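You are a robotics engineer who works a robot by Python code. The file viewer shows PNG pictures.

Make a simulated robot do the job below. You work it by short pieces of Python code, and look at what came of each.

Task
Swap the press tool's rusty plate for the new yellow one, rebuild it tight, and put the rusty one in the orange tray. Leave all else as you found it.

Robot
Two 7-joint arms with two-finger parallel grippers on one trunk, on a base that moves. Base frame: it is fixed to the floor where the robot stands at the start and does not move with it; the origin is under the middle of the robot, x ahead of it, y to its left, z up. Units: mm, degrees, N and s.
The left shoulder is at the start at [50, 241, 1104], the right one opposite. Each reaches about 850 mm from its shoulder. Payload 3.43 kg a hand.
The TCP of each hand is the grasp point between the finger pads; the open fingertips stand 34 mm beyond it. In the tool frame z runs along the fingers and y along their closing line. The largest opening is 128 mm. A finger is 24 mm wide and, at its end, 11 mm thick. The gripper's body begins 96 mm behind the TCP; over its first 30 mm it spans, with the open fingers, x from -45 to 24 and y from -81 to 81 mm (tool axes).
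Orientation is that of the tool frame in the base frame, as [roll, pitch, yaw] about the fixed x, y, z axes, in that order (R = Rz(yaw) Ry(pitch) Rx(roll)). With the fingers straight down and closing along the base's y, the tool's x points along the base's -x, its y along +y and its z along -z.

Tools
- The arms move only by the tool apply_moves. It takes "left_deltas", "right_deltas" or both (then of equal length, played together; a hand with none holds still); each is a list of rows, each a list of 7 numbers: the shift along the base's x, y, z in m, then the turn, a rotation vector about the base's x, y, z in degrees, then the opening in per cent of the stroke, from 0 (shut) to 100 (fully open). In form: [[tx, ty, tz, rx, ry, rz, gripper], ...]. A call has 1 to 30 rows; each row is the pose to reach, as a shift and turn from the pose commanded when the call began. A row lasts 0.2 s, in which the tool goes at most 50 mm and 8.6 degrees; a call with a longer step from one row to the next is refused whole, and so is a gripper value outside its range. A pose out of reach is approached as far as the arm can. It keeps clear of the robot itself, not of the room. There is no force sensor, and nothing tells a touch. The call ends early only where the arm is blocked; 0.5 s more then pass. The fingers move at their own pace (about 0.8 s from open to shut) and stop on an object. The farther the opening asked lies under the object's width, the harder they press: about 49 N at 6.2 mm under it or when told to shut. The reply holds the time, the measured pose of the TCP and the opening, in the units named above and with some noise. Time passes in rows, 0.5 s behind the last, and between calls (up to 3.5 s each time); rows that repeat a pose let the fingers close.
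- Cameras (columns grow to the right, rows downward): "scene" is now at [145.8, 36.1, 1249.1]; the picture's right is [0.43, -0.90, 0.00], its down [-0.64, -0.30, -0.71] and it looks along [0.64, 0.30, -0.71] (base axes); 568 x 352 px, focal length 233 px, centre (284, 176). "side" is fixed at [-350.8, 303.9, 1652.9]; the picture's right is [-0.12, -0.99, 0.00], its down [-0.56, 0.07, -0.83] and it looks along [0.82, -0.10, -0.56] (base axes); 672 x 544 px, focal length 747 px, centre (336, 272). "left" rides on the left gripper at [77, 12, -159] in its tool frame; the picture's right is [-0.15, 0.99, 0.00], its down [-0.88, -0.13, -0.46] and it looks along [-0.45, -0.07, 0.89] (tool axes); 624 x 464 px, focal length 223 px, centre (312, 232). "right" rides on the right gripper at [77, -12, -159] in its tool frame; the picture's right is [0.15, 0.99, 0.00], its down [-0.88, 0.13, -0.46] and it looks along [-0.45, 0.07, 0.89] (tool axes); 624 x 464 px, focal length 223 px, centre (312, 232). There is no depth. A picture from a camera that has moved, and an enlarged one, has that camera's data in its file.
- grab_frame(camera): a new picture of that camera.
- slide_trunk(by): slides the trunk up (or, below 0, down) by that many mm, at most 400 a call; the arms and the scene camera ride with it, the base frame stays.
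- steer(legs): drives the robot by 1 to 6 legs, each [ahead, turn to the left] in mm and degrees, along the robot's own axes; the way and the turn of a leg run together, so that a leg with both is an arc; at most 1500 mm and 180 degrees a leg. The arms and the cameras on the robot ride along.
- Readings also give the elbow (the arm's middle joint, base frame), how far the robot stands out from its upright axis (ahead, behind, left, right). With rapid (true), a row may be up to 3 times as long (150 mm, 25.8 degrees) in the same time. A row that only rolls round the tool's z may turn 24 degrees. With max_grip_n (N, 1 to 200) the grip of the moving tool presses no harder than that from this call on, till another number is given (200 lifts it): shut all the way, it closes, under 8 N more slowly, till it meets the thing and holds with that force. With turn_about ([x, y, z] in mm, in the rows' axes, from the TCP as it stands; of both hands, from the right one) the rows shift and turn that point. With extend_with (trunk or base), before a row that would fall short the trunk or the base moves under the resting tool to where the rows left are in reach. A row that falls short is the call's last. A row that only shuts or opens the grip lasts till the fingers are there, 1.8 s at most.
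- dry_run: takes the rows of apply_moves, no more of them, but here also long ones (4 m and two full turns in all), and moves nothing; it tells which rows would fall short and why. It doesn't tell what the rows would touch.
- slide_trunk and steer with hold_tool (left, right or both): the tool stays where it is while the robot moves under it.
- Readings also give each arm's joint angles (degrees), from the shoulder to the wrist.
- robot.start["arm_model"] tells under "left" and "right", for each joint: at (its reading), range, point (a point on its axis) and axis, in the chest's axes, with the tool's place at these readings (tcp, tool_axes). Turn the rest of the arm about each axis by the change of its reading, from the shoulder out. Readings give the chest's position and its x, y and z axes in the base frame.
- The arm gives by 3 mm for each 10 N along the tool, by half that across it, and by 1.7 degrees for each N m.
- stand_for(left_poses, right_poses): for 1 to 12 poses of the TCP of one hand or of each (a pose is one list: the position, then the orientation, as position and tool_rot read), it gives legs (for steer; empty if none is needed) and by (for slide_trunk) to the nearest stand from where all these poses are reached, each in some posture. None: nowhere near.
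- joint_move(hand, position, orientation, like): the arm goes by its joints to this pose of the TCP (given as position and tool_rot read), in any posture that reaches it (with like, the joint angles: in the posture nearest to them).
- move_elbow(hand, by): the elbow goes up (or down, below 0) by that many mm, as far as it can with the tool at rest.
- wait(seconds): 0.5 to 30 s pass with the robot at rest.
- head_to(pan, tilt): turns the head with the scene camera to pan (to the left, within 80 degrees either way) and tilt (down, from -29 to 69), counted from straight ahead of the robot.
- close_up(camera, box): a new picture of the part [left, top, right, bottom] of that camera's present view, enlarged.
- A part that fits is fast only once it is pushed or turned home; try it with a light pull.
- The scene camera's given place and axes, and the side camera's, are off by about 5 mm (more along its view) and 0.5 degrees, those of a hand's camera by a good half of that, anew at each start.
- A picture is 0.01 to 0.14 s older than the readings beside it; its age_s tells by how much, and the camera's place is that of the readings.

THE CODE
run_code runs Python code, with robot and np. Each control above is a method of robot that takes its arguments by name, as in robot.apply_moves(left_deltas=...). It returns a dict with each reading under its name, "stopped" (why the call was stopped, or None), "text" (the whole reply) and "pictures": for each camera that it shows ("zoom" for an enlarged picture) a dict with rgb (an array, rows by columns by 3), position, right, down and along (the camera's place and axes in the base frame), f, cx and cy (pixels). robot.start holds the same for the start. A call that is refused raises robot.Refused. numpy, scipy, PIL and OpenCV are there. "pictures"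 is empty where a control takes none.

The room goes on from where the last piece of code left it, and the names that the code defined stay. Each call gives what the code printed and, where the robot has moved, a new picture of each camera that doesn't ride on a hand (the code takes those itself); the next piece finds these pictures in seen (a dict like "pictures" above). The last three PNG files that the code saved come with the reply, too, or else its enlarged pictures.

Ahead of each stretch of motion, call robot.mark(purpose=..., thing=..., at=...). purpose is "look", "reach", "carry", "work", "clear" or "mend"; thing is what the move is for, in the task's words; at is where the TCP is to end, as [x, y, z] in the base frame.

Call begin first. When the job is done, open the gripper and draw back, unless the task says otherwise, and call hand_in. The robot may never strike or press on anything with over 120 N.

Request:
begin()

```text
The code runs in /workdir/runs/start0.
clock: 0.0
left_position: [418.4, 289.4, 1142.2]
left_tool_rot: [-180.0, 0.0, -179.9]
left_finger_gap: 128.2
left_joint angles: [-23.0, 139.8, 43.5, 89.3, 135.1, -97.6, 31.5]
left_elbow: [159.5, 430.6, 1324.7]
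right_position: [366.2, -64.7, 1104.8]
right_tool_rot: [-180.0, 0.0, -180.0]
right_finger_gap: 128.0
right_joint angles: [108.5, 20.3, -67.3, 97.4, -66.9, 115.2, -94.1]
right_elbow: [330.3, -330.1, 1205.7]
trunk travel left (down, up): [-275.0, 126.0]
robot x, y, heading: [-3.3, 0.8, 0.0]
stands out: [465.0, 280.0, 505.0, 397.0]
chest position: [0.4, -0.5, 1102.8]
chest axes: [[1.0, 0.0, 0.0], [0.0, 1.0, 0.0], [0.0, 0.0, 1.0]]
head pan, tilt: [25.5, 44.9]
at 0 s; pictures: scene, side
```

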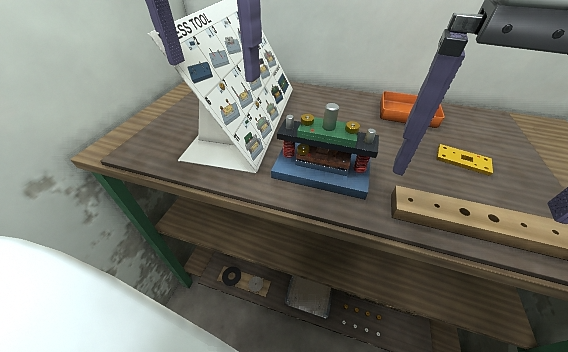

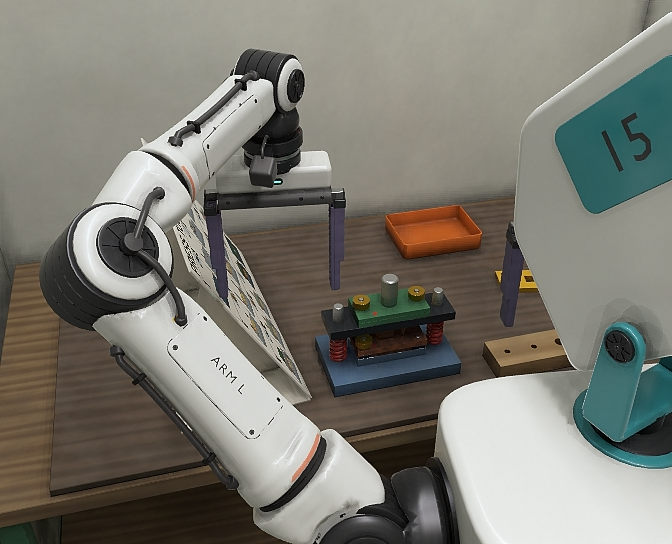

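```python
from PIL import Image
import json
print(robot.start.keys())
def save(p,name,scale=1):
    im=Image.fromarray(p['rgb'])
    if scale!=1: im=im.resize((int(im.width*scale),int(im.height*scale)),Image.LANCZOS)
    im.save(name)
r=robot.close_up(camera='scene',box=[150,0,310,180]); z1=r['pictures']['zoom']; save(z1,'z1.png')
r=robot.close_up(camera='scene',box=[260,90,390,210]); z2=r['pictures']['zoom']; save(z2,'z2.png')
r=robot.close_up(camera='side',box=[305,260,475,410]); z3=r['pictures']['zoom']; save(z3,'z3.png')
print(z1['rgb'].shape,z2['rgb'].shape,z3['rgb'].shape)
print({k:v for k,v in z1.items() if k!='rgb'})
print(r['text'])
```

```text
dict_keys(['stopped', 'text', 'clock', 'left_position', 'left_tool_rot', 'left_finger_gap', 'left_joint angles', 'left_elbow', 'right_position', 'right_tool_rot', 'right_finger_gap', 'right_joint angles', 'right_elbow', 'trunk travel left (down, up)', 'robot x, y, heading', 'stands out', 'chest position', 'chest axes', 'head pan, tilt', 'pictures', 'arm_model'])
(352, 568, 3) (352, 568, 3) (544, 672, 3)
{'position': array([ 145.8,   36.1, 1249.1]), 'right': array([ 0.43  , -0.9028,  0.    ]), 'down': array([-0.6371, -0.3034, -0.7086]), 'along': array([ 0.6397,  0.3047, -0.7056]), 'f': 455.1, 'cx': 389.6, 'cy': 344.2, 'age_s': 0.139}
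3.63 times; it has an f, cx and cy of its own
at 0 s; pictures: z1.png, z2.png, z3.png
```

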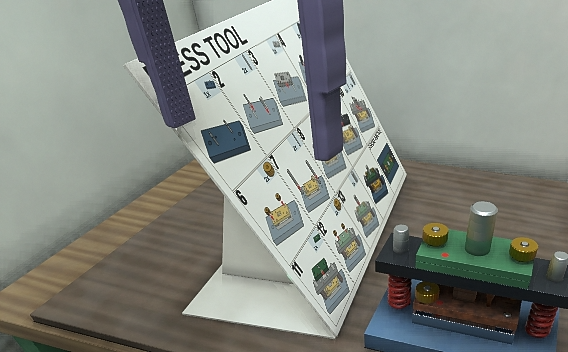

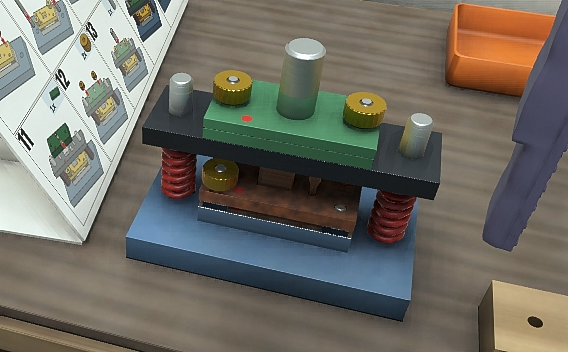

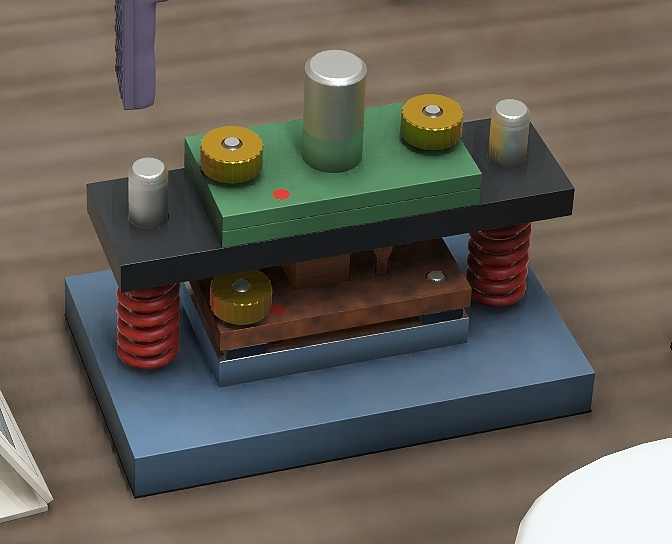

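```python
r=robot.grab_frame(camera='left'); pl=r['pictures']['left']; save(pl,'l.png',1.5)
r=robot.grab_frame(camera='right'); pr=r['pictures']['right']; save(pr,'r.png',1.5)
for p in (pl,pr): print({k:v for k,v in p.items() if k!='rgb'})
r=robot.close_up(camera='scene',box=[370,80,568,260]); z4=r['pictures']['zoom']; save(z4,'z4.png',1.5)
print(robot.start['arm_model'])
print(robot.start['text'])
```

```text
{'position': array([ 342.1,  298.5, 1301.1]), 'right': array([ 1.427e-01,  9.898e-01, -3.000e-04]), 'down': array([ 0.8811, -0.1269,  0.4556]), 'along': array([ 0.4509, -0.0652, -0.8902]), 'f': 222.8, 'cx': 312.0, 'cy': 232.0, 'age_s': 0.108}
{'position': array([ 289.3,  -75.8, 1263. ]), 'right': array([-0.1457,  0.9893,  0.001 ]), 'down': array([0.88  , 0.1291, 0.4572]), 'along': array([ 0.4522,  0.0675, -0.8894]), 'f': 222.8, 'cx': 312.0, 'cy': 232.0, 'age_s': 0.111}
{'left': {'at': [-22.99, 139.85, 43.45, 89.29, 135.09, -97.64, 31.54], 'range': [[-66.0, 170.0], [-23.0, 147.0], [-147.0, 147.0], [2.0, 144.0], [-164.0, 164.0], [-115.0, 115.0], [-172.0, 172.0]], 'point': [[50.0, 176.8, 0.0], [50.0, 241.2, 0.0], [77.8, 301.1, 65.4], [159.4, 430.5, 220.6], [246.2, 393.9, 247.5], [418.6, 288.3, 274.7], [418.7, 288.3, 219.7]], 'axis': [[0.0, -1.0, 0.0], [0.9206, 0.0, -0.3905], [-0.2985, -0.6448, -0.7036], [0.4504, 0.5548, -0.6995], [-0.8451, 0.5177, -0.1335], [-0.5223, -0.8528, -0.0002], [-0.0006, 0.0001, 1.0]], 'slides': [False, False, False, False, False, False, False], 'tcp': [418.8, 288.2, 38.7], 'tool_axes': [[-1.0, -0.001, -0.0006], [-0.001, 1.0, -0.0001], [0.0006, -0.0001, -1.0]]}, 'right': {'at': [108.46, 20.3, -67.26, 97.42, -66.9, 115.16, -94.05], 'range': [[-66.0, 170.0], [-23.0, 147.0], [-147.0, 147.0], [2.0, 144.0], [-164.0, 164.0], [-115.0, 115.0], [-172.0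, 172.0]], 'point': [[50.0, -176.7, 0.0], [50.0, -241.1, 0.0], [132.7, -273.4, 27.6], [329.4, -331.4, 101.4], [353.7, -249.4, 149.4], [366.9, -65.3, 236.3], [366.9, -65.3, 181.3]], 'axis': [[0.0, -1.0, 0.0], [0.3167, 0.0, -0.9485], [0.8896, -0.3469, 0.297], [-0.4193, -0.3626, 0.8323], [0.0647, 0.9025, 0.4258], [-0.9974, 0.0715, 0.0001], [0.0, 0.0006, -1.0]], 'slides': [False, False, False, False, False, False, False], 'tcp': [366.9, -65.1, 0.3], 'tool_axes': [[-1.0, 0.0008, 0.0], [0.0008, 1.0, 0.0006], [0.0, 0.0006, -1.0]]}}
clock: 0.0
left_position: [418.4, 289.4, 1142.2]
left_tool_rot: [-180.0, 0.0, -179.9]
left_finger_gap: 128.2
left_joint angles: [-23.0, 139.8, 43.5, 89.3, 135.1, -97.6, 31.5]
left_elbow: [159.5, 430.6, 1324.7]
right_position: [366.2, -64.7, 1104.8]
right_tool_rot: [-180.0, 0.0, -180.0]
right_finger_gap: 128.0
right_joint angles: [108.5, 20.3, -67.3, 97.4, -66.9, 115.2, -94.1]
right_elbow: [330.3, -330.1, 1205.7]
trunk travel left (down, up): [-275.0, 126.0]
robot x, y, heading: [-3.3, 0.8, 0.0]
stands out: [465.0, 280.0, 505.0, 397.0]
chest position: [0.4, -0.5, 1102.8]
chest axes: [[1.0, 0.0, 0.0], [0.0, 1.0, 0.0], [0.0, 0.0, 1.0]]
head pan, tilt: [25.5, 44.9]
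at 0 s; pictures: l.png, r.png, z4.png
```

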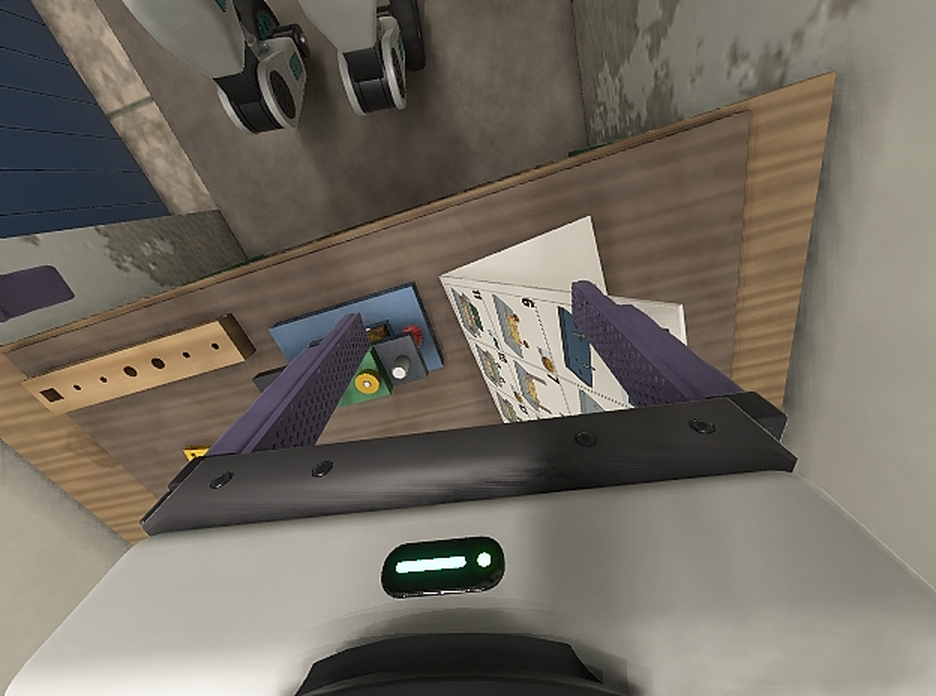

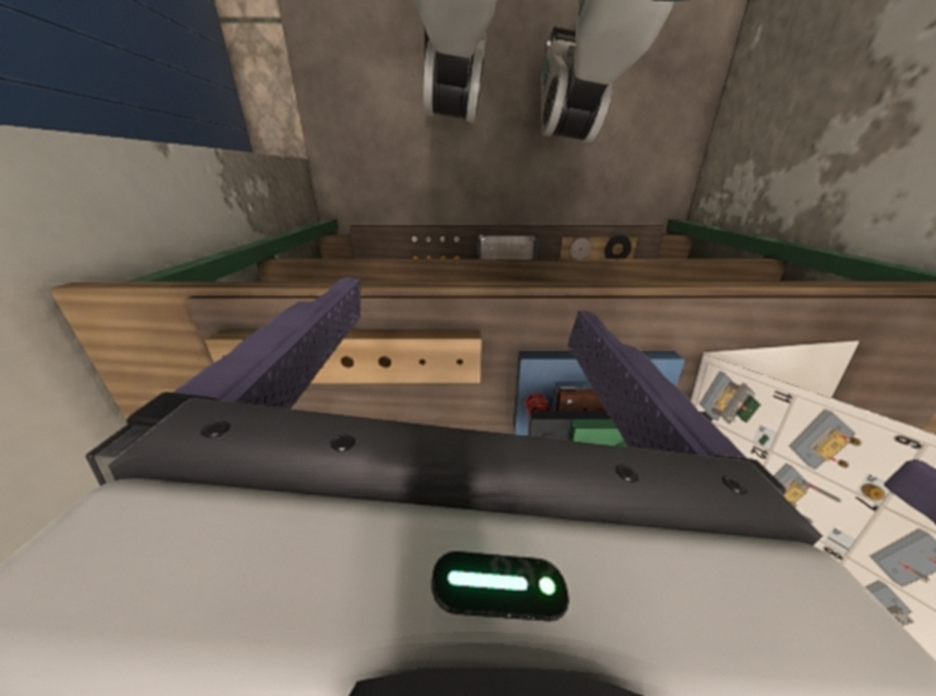

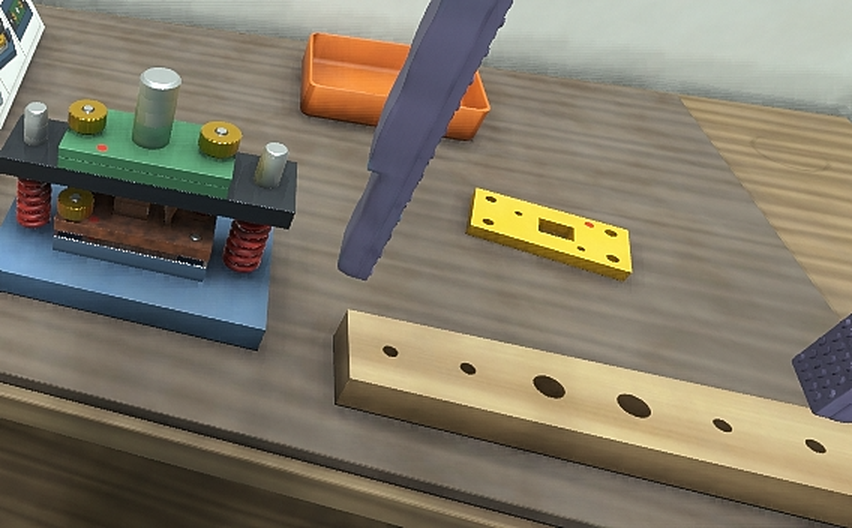

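```python
import cv2
from scipy.spatial.transform import Rotation as Rot
def ray(p,u,v):
    d=np.array(p['along'])+np.array(p['right'])*(u-p['cx'])/p['f']+np.array(p['down'])*(v-p['cy'])/p['f']
    return np.array(p['position'],float),d/np.linalg.norm(d)
def proj(p,X):
    X=np.array(X,float)-np.array(p['position'])
    z=X@np.array(p['along'])
    return np.stack([p['cx']+p['f']*(X@np.array(p['right']))/z,p['cy']+p['f']*(X@np.array(p['down']))/z],-1)
def onz(p,u,v,z):
    o,d=ray(p,u,v); return o+d*(z-o[2])/d[2]
def tri(obs):
    A=np.zeros((3,3));b=np.zeros(3)
    for p,u,v in obs:
        o,d=ray(p,u,v);M=np.eye(3)-np.outer(d,d);A+=M;b+=M@o
    X=np.linalg.solve(A,b)
    res=[np.linalg.norm(np.cross(X-ray(p,u,v)[0],ray(p,u,v)[1])) for p,u,v in obs]
    return X,np.round(res,1)
def zoom(cam,box):
    return robot.close_up(camera=cam,box=[int(b) for b in box])['pictures']['zoom']
np.set_printoptions(precision=1,suppress=True)
a=zoom('scene',[180,15,275,74]); b=zoom('scene',[200,60,295,119]); c=zoom('scene',[200,105,295,164])
save(a,'a.png',2);save(b,'b.png',2);save(c,'c.png',2)
```

```text
at 0 s; pictures: a.png, b.png, c.png
```

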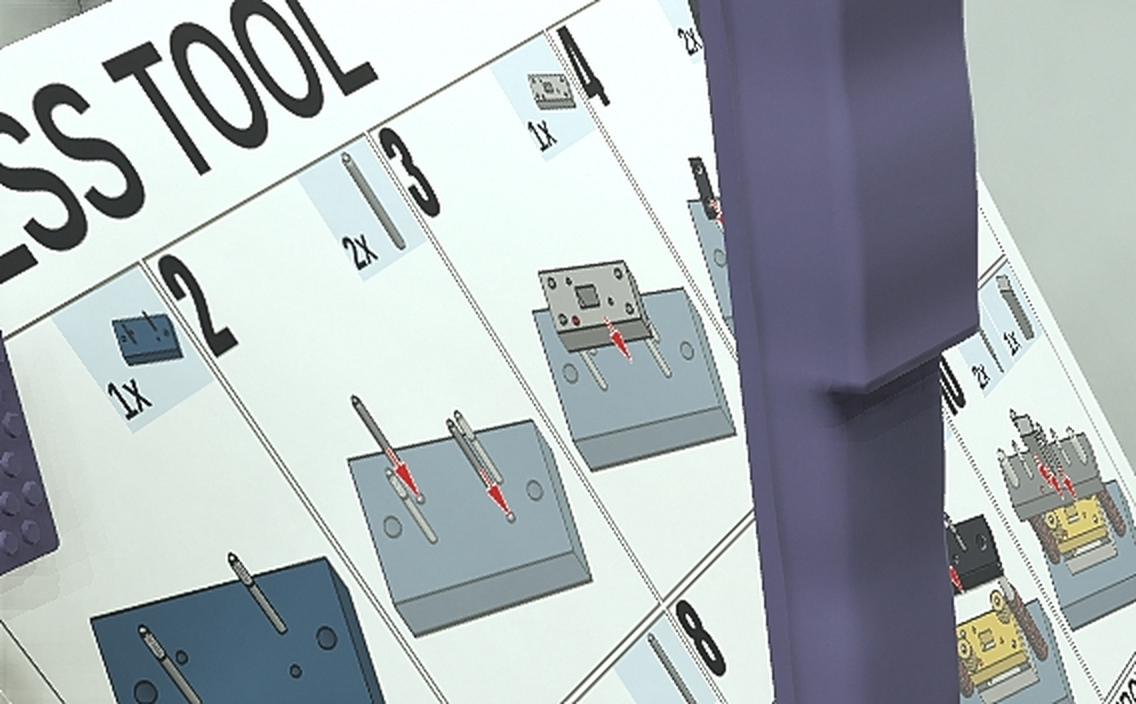

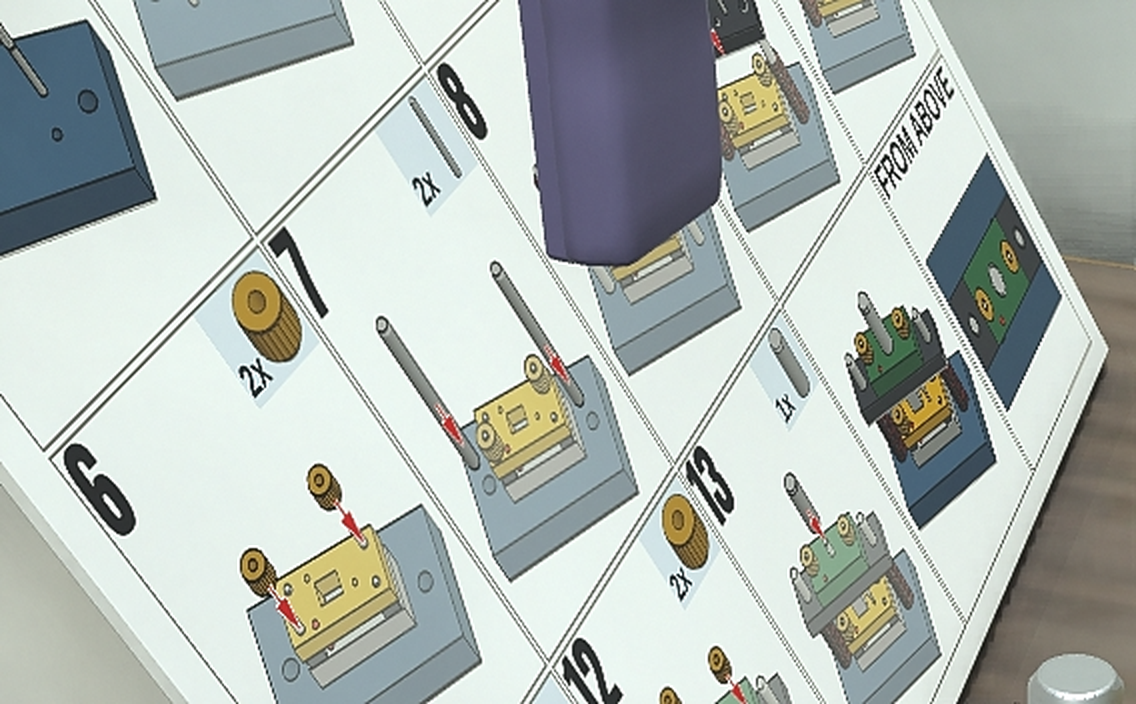

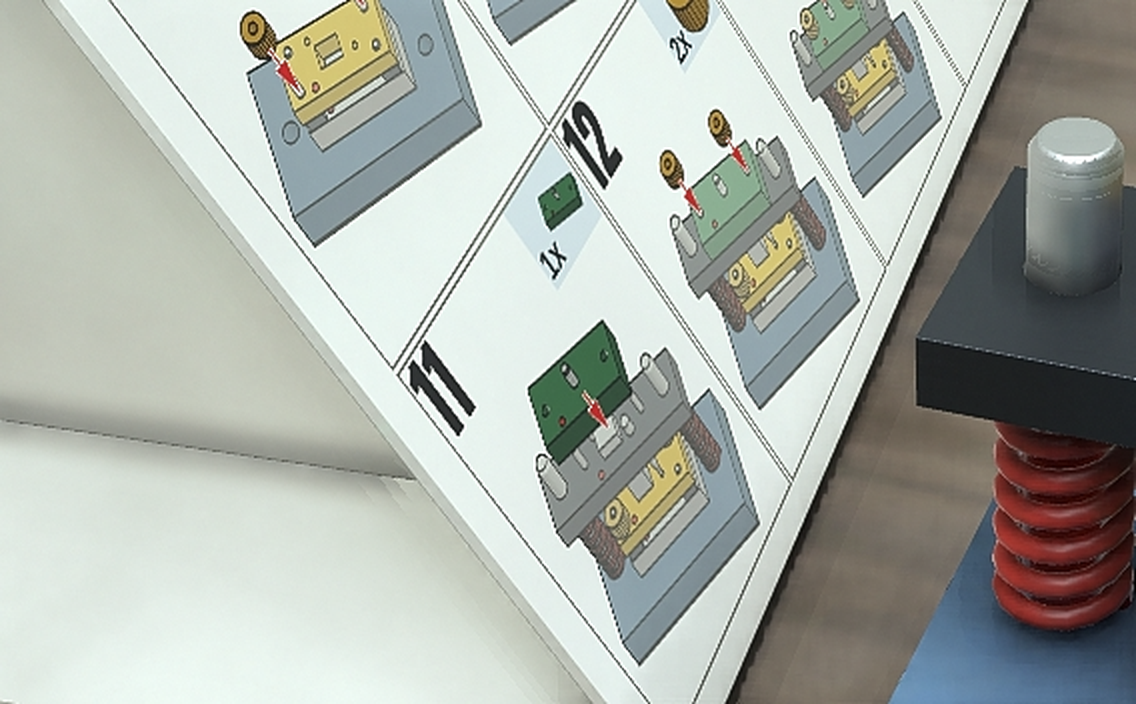

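```python
s1=zoom('scene',[265,95,360,154]); s2=zoom('scene',[265,140,385,214]); s3=zoom('side',[312,270,468,400])
save(s1,'a.png',2);save(s2,'b.png',2);save(s3,'c.png',2)
for p in (s1,s2,s3): print({k:v for k,v in p.items() if k!='rgb'})
```

```text
{'position': array([ 145.8,   36.1, 1249.1]), 'right': array([ 0.4, -0.9,  0. ]), 'down': array([-0.6, -0.3, -0.7]), 'along': array([ 0.6,  0.3, -0.7]), 'f': 1388.5, 'cx': 114.0, 'cy': 483.3, 'age_s': 0.139}
{'position': array([ 145.8,   36.1, 1249.1]), 'right': array([ 0.4, -0.9,  0. ]), 'down': array([-0.6, -0.3, -0.7]), 'along': array([ 0.6,  0.3, -0.7]), 'f': 1101.6, 'cx': 89.9, 'cy': 171.3, 'age_s': 0.139}
{'position': array([-350.8,  303.9, 1652.9]), 'right': array([-0.1, -1. ,  0. ]), 'down': array([-0.6,  0.1, -0.8]), 'along': array([ 0.8, -0.1, -0.6]), 'f': 3127.2, 'cx': 110.0, 'cy': 8.4, 'age_s': 0.133}
at 0 s; pictures: a.png, b.png, c.png
```

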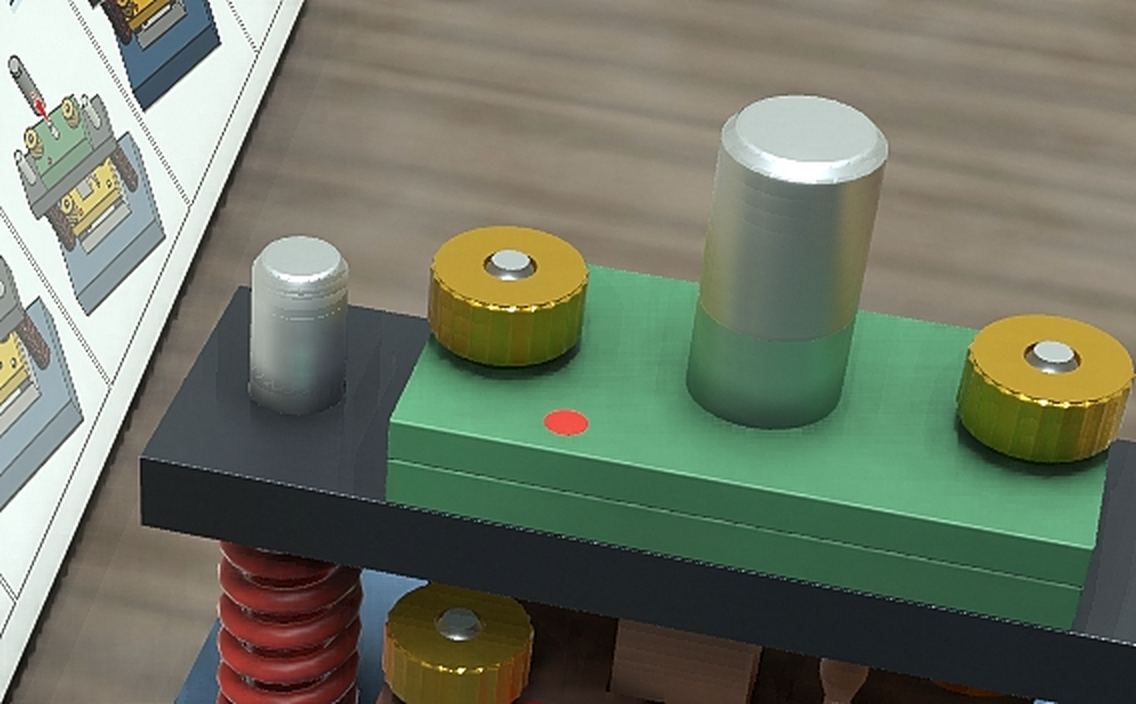

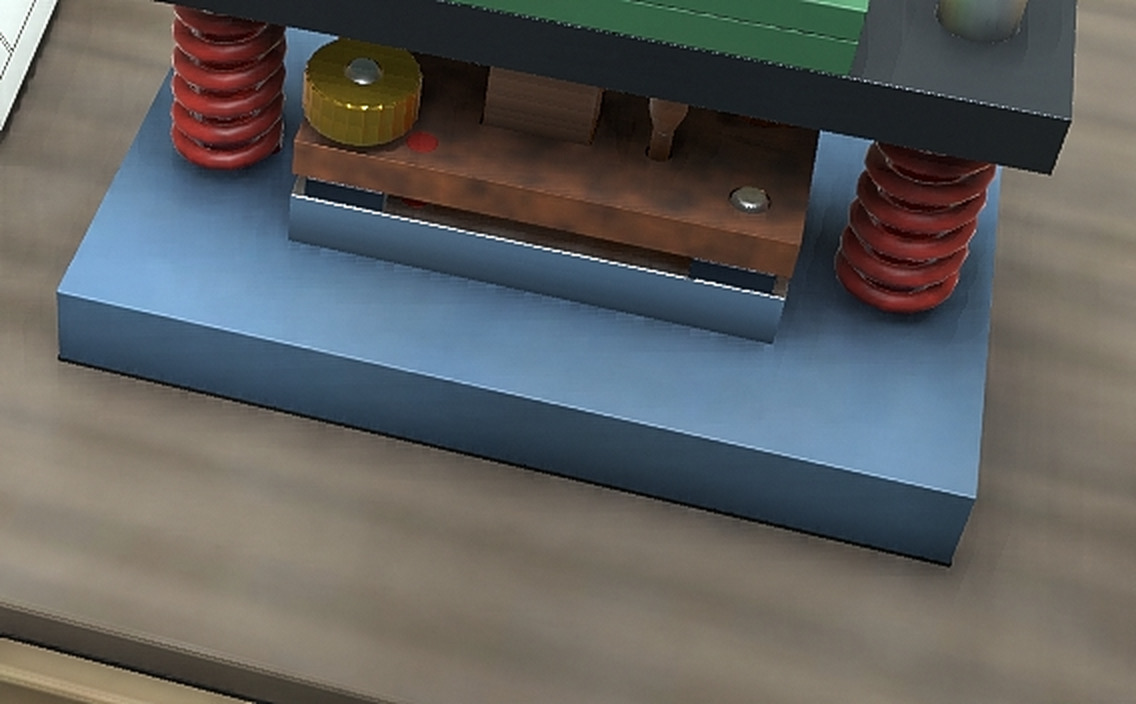

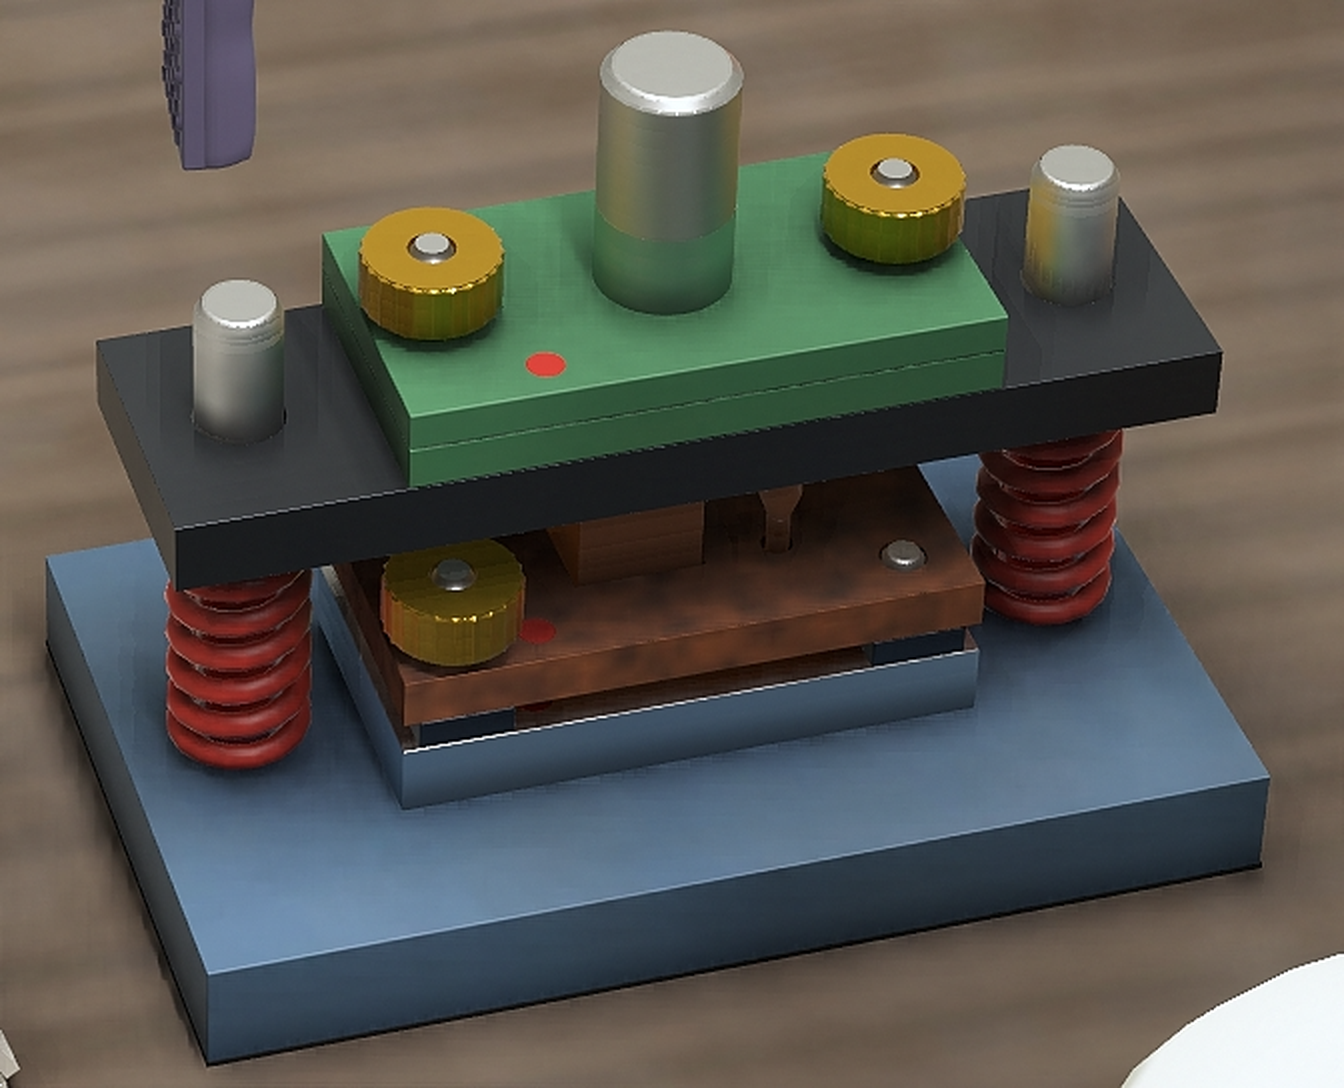

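```python
np.set_printoptions(precision=2,suppress=True)
pts={
'shank top':[(s1,805,129),(s3,671,64)],
'Lpillar top':[(s1,300,256),(s3,239,300)],
'Rpillar top':[(z2,421*2,119.5*2),(s3,1076,164)],
'Lstud top':[(s1,511,260),(s3,432,243)],
'Rstud top':[(s1,1053,353),(s3,894,168)],
'black FL top':[(s1,141,458),(s3,175,529)],
'black FL bot':[(s1,142,524),(s3,177,590)],
'black BL top':[(s1,241,287),(s3,97,342)],
'black FR top':[(s2,1072,120),(s3,1222,352)],
'black FR bot':[(s2,1053,174),(s3,1217,411)],
'green FL top':[(s1,389,421),(s3,410,416)],
'green FR top':[(s1,1094,548),(s3,1007,318)],
'green FL bot':[(s1,388,502),(s3,410,488)],
'base FL top':[(s2,58,291),(s3,208,974)],
'base FL bot':[(s2,60,360),(s3,209,1064)],
'base FR top':[(s2,976,497),(s3,1269,778)],
'base FR bot':[(s2,951,566),(s3,1261,866)],
'low stud':[(s2,363,67),(s3,452,569)],
'dowel':[(s2,750,196),(s3,903,550)],
'rust FL top':[(s2,295,141),(s3,404,683)],
'rust FL bot':[(s2,294,174),(s3,405,725)],
'rust FR top':[(s2,801,243),(s3,983,584)],
'rust FR bot':[(s2,794,277),(s3,982,624)],
'die FL top':[(s2,291,195),(s3,403,751)],
'die FL bot':[(s2,289,238),(s3,404,809)],
'die FR top':[(s2,783,298),(s3,977,649)],
'die FR bot':[(s2,773,343),(s3,973,706)],
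'red dot':[(s2,422,142),(s3,537,631)],
}
T={}
for k,o in pts.items():
    X,res=tri([(p,u/2,v/2) for p,u,v in o]);T[k]=X;print(k,X,res)
```

```text
shank top [ 516.94  121.51 1047.5 ] [3.2 3.2]
Lpillar top [ 508.27  197.51 1011.16] [3.8 3.8]
Rpillar top [ 524.44   46.5  1014.03] [2.5 2.5]
Lstud top [ 512.62  163.27 1017.  ] [3.7 3.7]
Rstud top [ 521.87   79.98 1018.4 ] [3. 3.]
black FL top [479.98 212.36 985.04] [4. 4.]
black FL bot [479.58 212.23 972.07] [4.1 4.1]
black BL top [533.33 219.84 985.66] [4.1 4.1]
black FR top [500.48  24.35 989.29] [3.1 3.1]
black FR bot [501.22  24.01 975.66] [3.1 3.1]
green FL top [ 484.81  171.25 1001.48] [3.7 3.7]
green FR top [ 496.77   64.67 1003.47] [3.4 3.4]
green FL bot [485.58 171.01 985.51] [3.9 3.9]
base FL top [449.6  211.29 910.94] [4.4 4.4]
base FL bot [449.2  211.32 889.81] [4.2 4.2]
base FR top [476.78  16.18 910.91] [3.7 3.7]
base FR bot [477.34  15.62 888.95] [3.5 3.5]
low stud [497.24 161.54 957.08] [3.8 3.8]
dowel [506.98  77.89 944.96] [3.4 3.4]
rust FL top [486.11 171.65 941.33] [3.8 3.8]
rust FL bot [486.01 171.44 931.93] [4. 4.]
rust FR top [499.65  64.82 942.32] [3.8 3.8]
rust FR bot [500.17  64.33 932.51] [3.8 3.8]
die FL top [485.82 171.77 925.97] [3.9 3.9]
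die FL bot [485.49 171.59 913.05] [4.2 4.2]
die FR top [498.99  65.21 927.42] [3.5 3.5]
die FR bot [500.5   64.78 912.75] [3.6 3.6]
red dot [495.95 146.35 942.65] [3.9 3.9]
at 0 s; pictures: none, as the robot has not moved
```

```python
y1=zoom('scene',[420,130,515,189]); t1=zoom('side',[375,190,545,330]); 
l1=zoom('left',[165,170,315,282])
save(y1,'a.png',2);save(t1,'b.png',2);save(l1,'c.png',2)
```

```text
at 0 s; pictures: a.png, b.png, c.png
```

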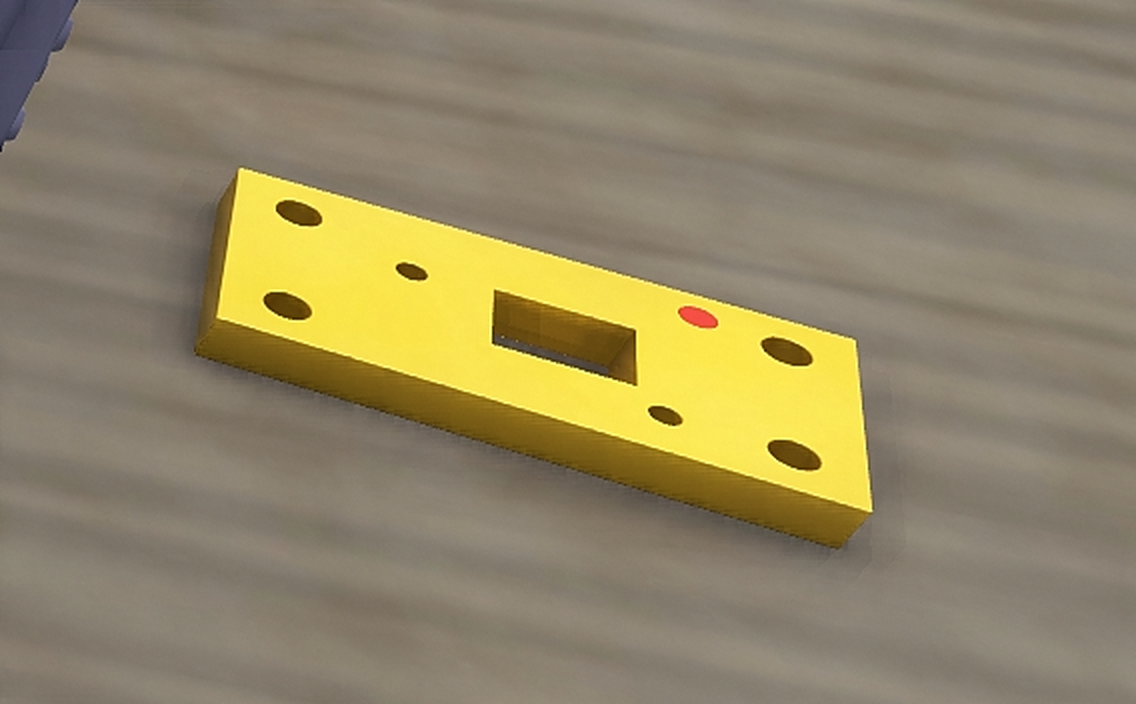

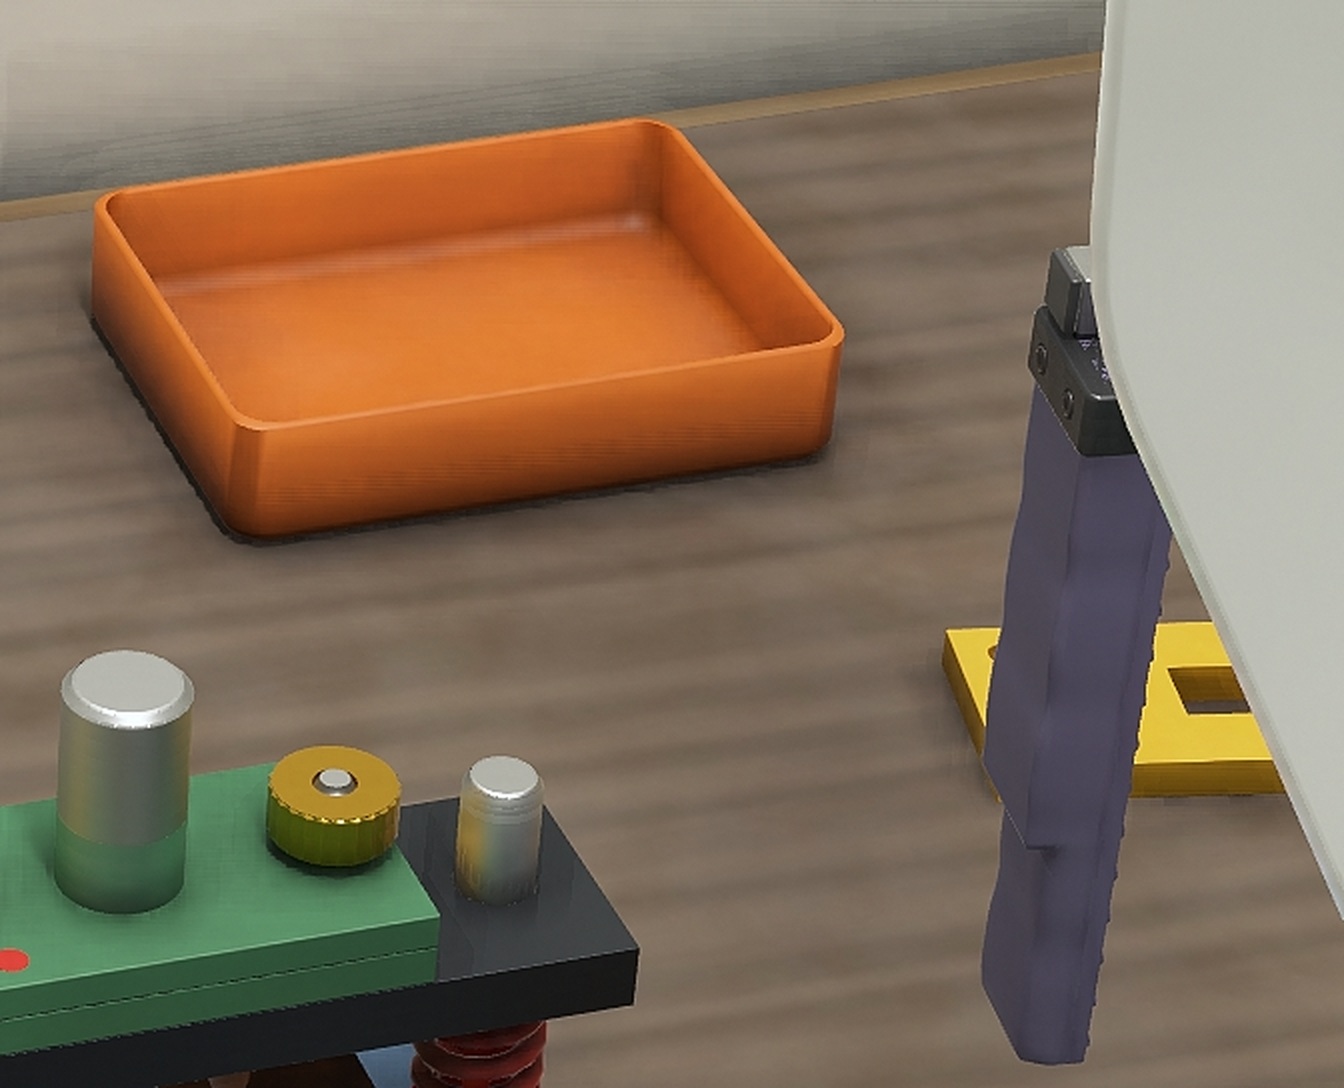

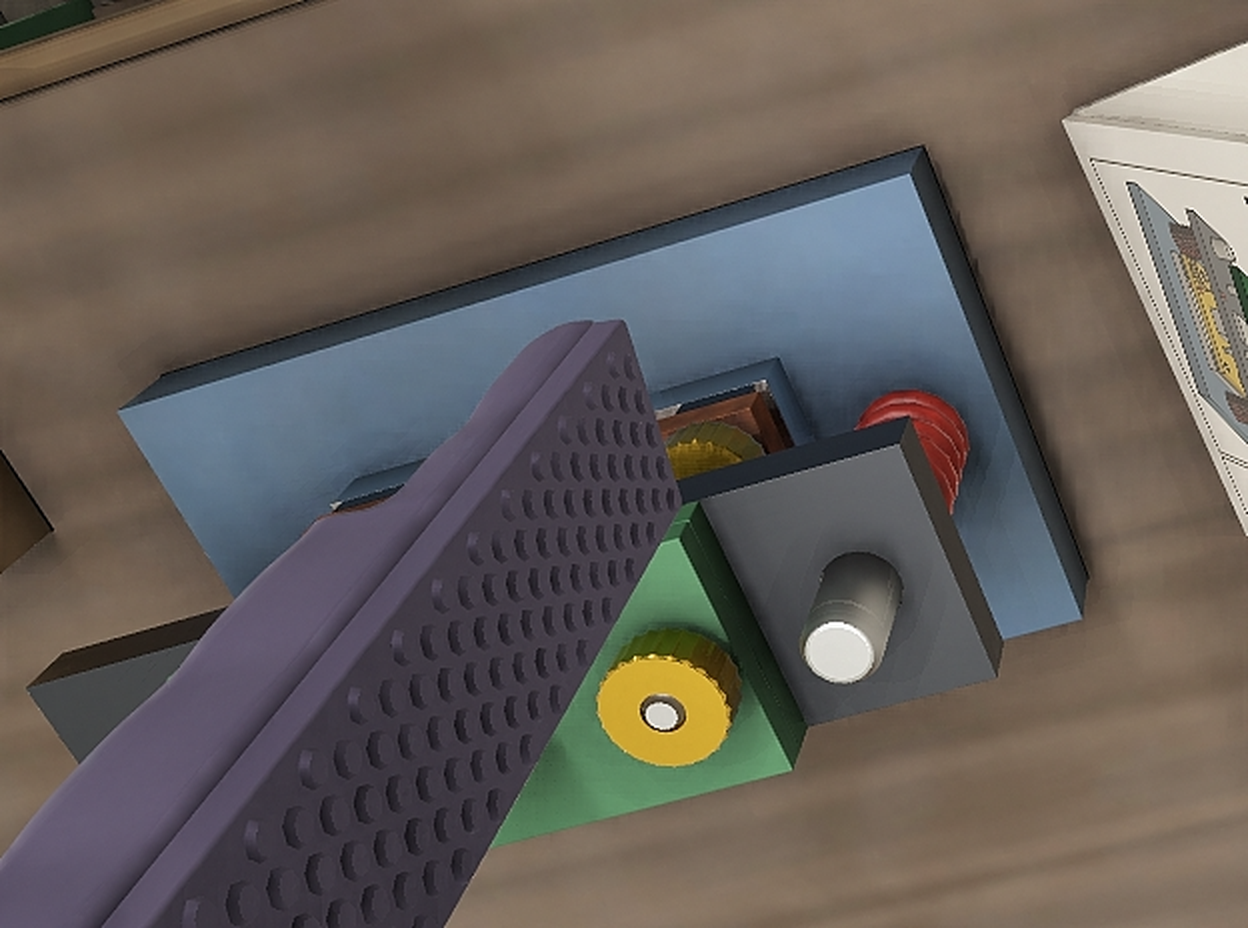

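```python
sc0=robot.start['pictures']['scene']; sd0=robot.start['pictures']['side']
for k,o in {
 'Lpillar top':[(s1,300,256),(s3,239,300),(l1,839,652)],
 'Lstud top':[(s1,511,260),(s3,432,243),(l1,662,716)],
 'black FL top':[(s1,141,458),(s3,175,529),(l1,901,444)],
 'black BL top':[(s1,241,287),(s3,97,342),(l1,996,676)],
 'black FR top':[(s2,1072,120),(s3,1222,352),(l1,28,687)],
 'base FL top':[(s2,58,291),(s3,208,974),(l1,910,175)],
 'base FL bot':[(s2,60,360),(s3,209,1064),(l1,923,147)],
 'base FR top':[(s2,976,497),(s3,1269,778),(l1,119,410)],
 'base BL top':[(s3,46,558),(l1,1081,619)],
 'yellow corner':[(y1,239,168),(t1,945,630)],
 'tray FL rim':[(z4,306/1.5*2,83/1.5*2),(t1,243,425)],
 'tray BL rim':[(z4,313/1.5*2,35/1.5*2),(t1,102,196)],
 'tray FR rim':[(z4,489/1.5*2,108/1.5*2),(t1,838,338)],
}.items():
    X,res=tri([(p,u/2,v/2) for p,u,v in o]);print(k,X,res)
for n,(u,v) in dict(a=(239,168),b=(856,340),c=(872,511),d=(216,318),h1=(299,213),h2=(287,305),h3=(787,351),h4=(794,454),s1=(411,271),s2=(665,415),dot=(698,317),q1=(495,290),q2=(637,329),q3=(637,386),q4=(492,343)).items():
    print(n,onz(y1,u/2,v/2,898))
print('tray',[onz(t1,u/2,v/2,925) for u,v in [(102,196),(660,120),(838,338),(243,425)]])
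print('table edge',[onz(sc0,u,v,886) for u,v in [(71,160),(300,226),(560,300)]])
print('mat edge',[onz(sc0,u,v,888) for u,v in [(101,162),(560,283)]])
print('card base',[onz(sc0,u,v,888) for u,v in [(179,159),(256,173),(293,87)]])
print('card top',tri([(z1,124,65),(pl,682/1.5,304/1.5)]))
print('rack',[onz(z4,u/1.5,v/1.5,888) for u,v in [(336,404),(333,335)]],[onz(z4,u/1.5,v/1.5,918) for u,v in [(349,372),(348,311)]])
print('wheels',[onz(pr,u/1.5,v/1.5,60) for u,v in [(452,120),(575,138)]])
print('shelf',[onz(pr,u/1.5,v/1.5,0) for u,v in [(335,226),(672,226)]])
```

```text
Lpillar top [ 510.75  199.52 1008.29] [5.  3.4 3.5]
Lstud top [ 516.86  165.13 1012.99] [4.9 3.5 3.4]
black FL top [481.44 214.19 982.88] [4.9 3.7 3.1]
black BL top [534.99 221.76 983.4 ] [5.2 3.6 3.4]
black FR top [511.07  23.39 980.07] [4.3 3.1 2.9]
base FL top [449.81 212.53 909.87] [4.9 4.2 2.4]
base FL bot [449.46 212.5  888.74] [4.6 4.1 2.2]
base FR top [479.75  16.34 906.83] [4.4 3.4 2.5]
base BL top [568.3  228.84 903.13] [1.8 1.8]
yellow corner [ 694.5  -103.01  919.05] [1.3 1.3]
tray FL rim [767.76  44.85 939.06] [1.2 1.2]
tray BL rim [894.9   54.86 928.54] [1.4 1.4]
tray FR rim [ 785.88 -102.49  941.34] [1.8 1.8]
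a [ 731.61 -113.11  898.  ]
b [ 722.38 -221.15  898.  ]
c [ 667.69 -217.07  898.  ]
d [ 676.32 -109.12  898.  ]
h1 [ 720.17 -124.18  898.  ]
h2 [ 686.68 -121.69  898.  ]
h3 [ 712.83 -208.67  898.  ]
h4 [ 679.34 -206.2   898.  ]
s1 [ 709.01 -144.09  898.  ]
s2 [ 681.48 -185.63  898.  ]
dot [ 717.19 -194.22  898.  ]
q1 [ 709.49 -158.86  898.  ]
q2 [ 707.9  -183.13  898.  ]
q3 [ 688.68 -181.62  898.  ]
q4 [ 691.03 -157.41  898.  ]
tray [array([898.63,  54.77, 925.  ]), array([920.22, -94.41, 925.  ]), array([ 809.67, -109.75,  925.  ]), array([787.82,  40.65, 925.  ])]
table edge [array([306.05, 672.85, 886.  ]), array([371.13, 111.2 , 886.  ]), array([ 417.39, -274.9 ,  886.  ])]
mat edge [array([330.92, 598.71, 888.  ]), array([ 445.75, -280.95,  888.  ])]
card base [array([417.64, 441.6 , 888.  ]), array([454.9 , 252.43, 888.  ]), array([893.62, 356.68, 888.  ])]
card top (array([ 409.36,  385.42, 1156.71]), array([3.2, 3.2]))
rack [array([460.26, -37.22, 888.  ]), array([519.51, -27.69, 888.  ])] [array([461.88, -35.15, 918.  ]), array([514.39, -28.5 , 918.  ])]
wheels [array([ 147.92, -143.83,   60.  ]), array([138.55, 234.18,  60.  ])]
shelf [array([ 515.13, -522.02,    0.  ]), array([339.57, 671.04,   0.  ])]
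at 0 s; pictures: none, as the robot has not moved
```

```python
a=zoom('right',[220,0,480,193]); b=zoom('left',[80,0,340,193])
save(a,'a.png',1.5);save(b,'b.png',1.5)
def down(yaw): return [180,0,yaw]
R_p=[[499,163,977,*down(188+45)],[499,163,977,*down(188+135)],[541,85,977,*down(188+45)],[520,123,967,*down(98)],[520,123,1070,*down(98)],[695,-162,924,*down(-95)]]
L_p=[[520,123,1008,*down(98)],[520,123,1110,*down(98)]]
print(robot.stand_for(left_poses=L_p,right_poses=R_p)['text'])
print(robot.stand_for(left_poses=L_p,right_poses=R_p+[[835,-27,930,*down(98)]])['text'])
```

```text
legs: [[75.0, 0.0], [0.0, 15.0]]
by: 100.0
legs: None
by: None
at 0 s; pictures: scene, side, a.png, b.png
```

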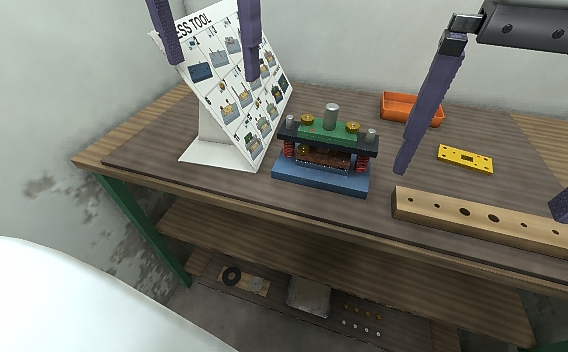

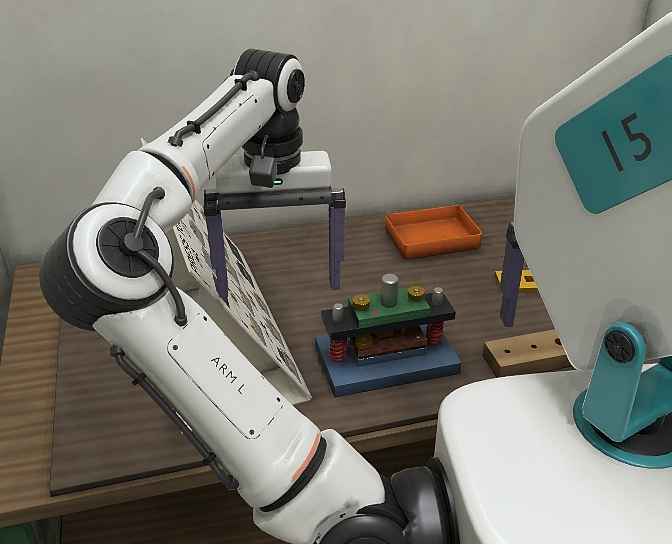

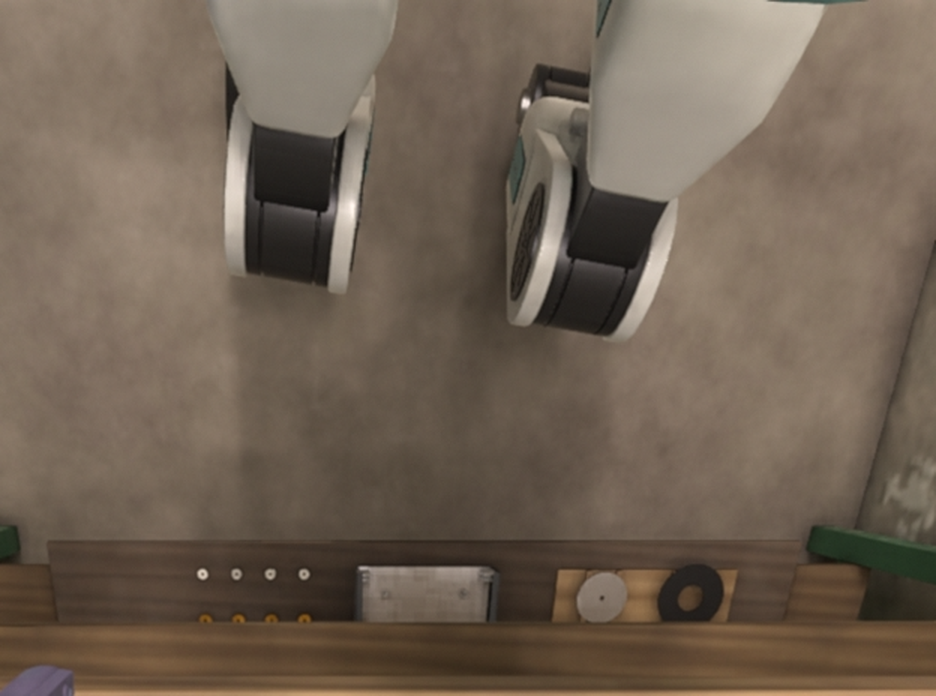

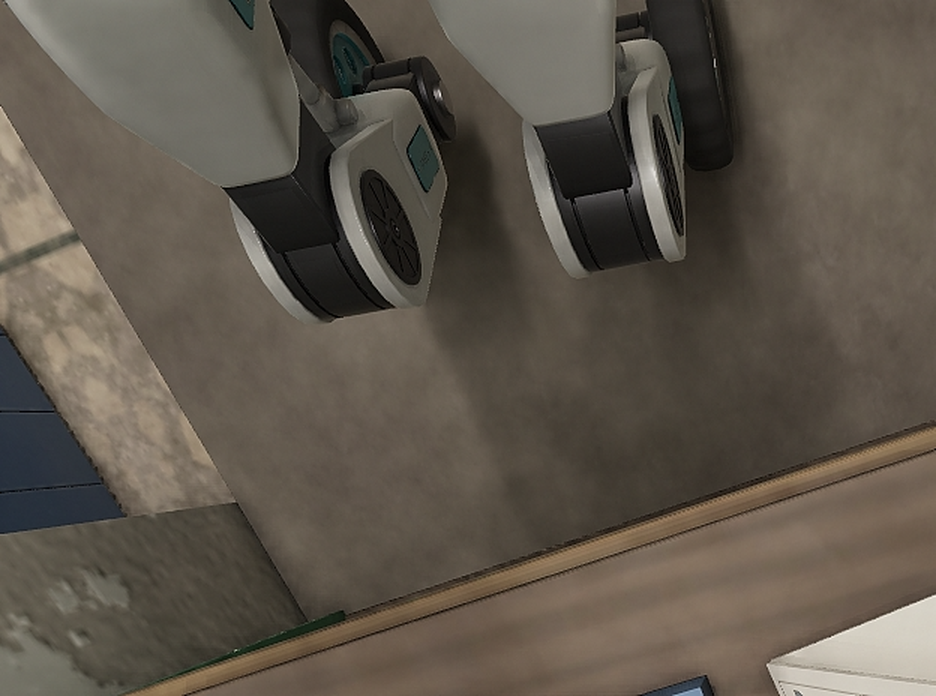

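```python
print('R knee front',tri([(a,287/1.5,285/1.5),(b,360/1.5,315/1.5)]))
print('L knee front',tri([(a,568/1.5,333/1.5),(b,630/1.5,268/1.5)]))
print('R thigh low',tri([(a,335/1.5,137/1.5),(b,294/1.5,174/1.5)]))
print('L thigh low',tri([(a,672/1.5,201/1.5),(b,612/1.5,111/1.5)]))
# shelves: mid shelf front edge left corner, scene & right cam
print('mid shelf corner',tri([(sc0,153,228),(pr,778/1.5,263/1.5)]))
print('top corner R',tri([(pl,5/1.5,350/1.5),(pr,53/1.5,289/1.5)]))
print('top corner L',tri([(pl,836/1.5,72/1.5),(sc0,71,159)]))
print('low mat corner',tri([(sc0,183,270),(pr,661/1.5,226/1.5)]))
AM=robot.start['arm_model']
def fk(h,q):
    m=AM[h];Rm=np.eye(3);t=np.zeros(3)
    el=None;out=[]
    for i in range(7):
        ax=np.array(m['axis'][i]);ax=ax/np.linalg.norm(ax);pt=np.array(m['point'][i])
        out.append(Rm@pt+t)
        Ri=Rot.from_rotvec(ax*np.radians(q[i]-m['at'][i])).as_matrix()
        t=t+Rm@(pt-Ri@pt);Rm=Rm@Ri
    return Rm@np.array(m['tcp'])+t,Rm@np.array(m['tool_axes']).T,out
for h in('left','right'):
    P=np.array(AM[h]['point']);print(h,np.linalg.norm(P[3]-P[1]),np.linalg.norm(P[5]-P[3]),np.linalg.norm(P[5]-P[1]))
    q=list(AM[h]['at'])
    for e in (2,10,20,30,40,60,90,144):
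        q[3]=e;o=fk(h,q)[2];print(e,round(np.linalg.norm(o[5]-o[1])),end='; ')
    print()
```

```text
R knee front (array([ 187.77, -129.4 ,  410.05]), array([0.2, 0.2]))
L knee front (array([186.11, 128.66, 400.3 ]), array([0.9, 0.9]))
R thigh low (array([104.55, -99.83, 499.01]), array([1.9, 1.9]))
L thigh low (array([104.14, 159.4 , 499.86]), array([1.3, 1.3]))
mid shelf corner (array([366.3 , 681.79, 481.62]), array([12.9, 12.9]))
top corner R (array([ 548.73, -755.66,  676.85]), array([29.4, 29.4]))
top corner L (array([303.95, 659.94, 895.55]), array([0.2, 0.2]))
low mat corner (array([325.96, 502.59, 338.3 ]), array([52.7, 52.7]))
left 310.5917094836886 300.55330642000933 462.1087101537906
2 610; 10 611; 20 608; 30 599; 40 587; 60 548; 90 460; 144 227; 
right 310.64515125782987 300.68832700987906 432.6302578414968
2 611; 10 611; 20 608; 30 600; 40 587; 60 548; 90 460; 144 227;
at 0 s; pictures: none, as the robot has not moved
```

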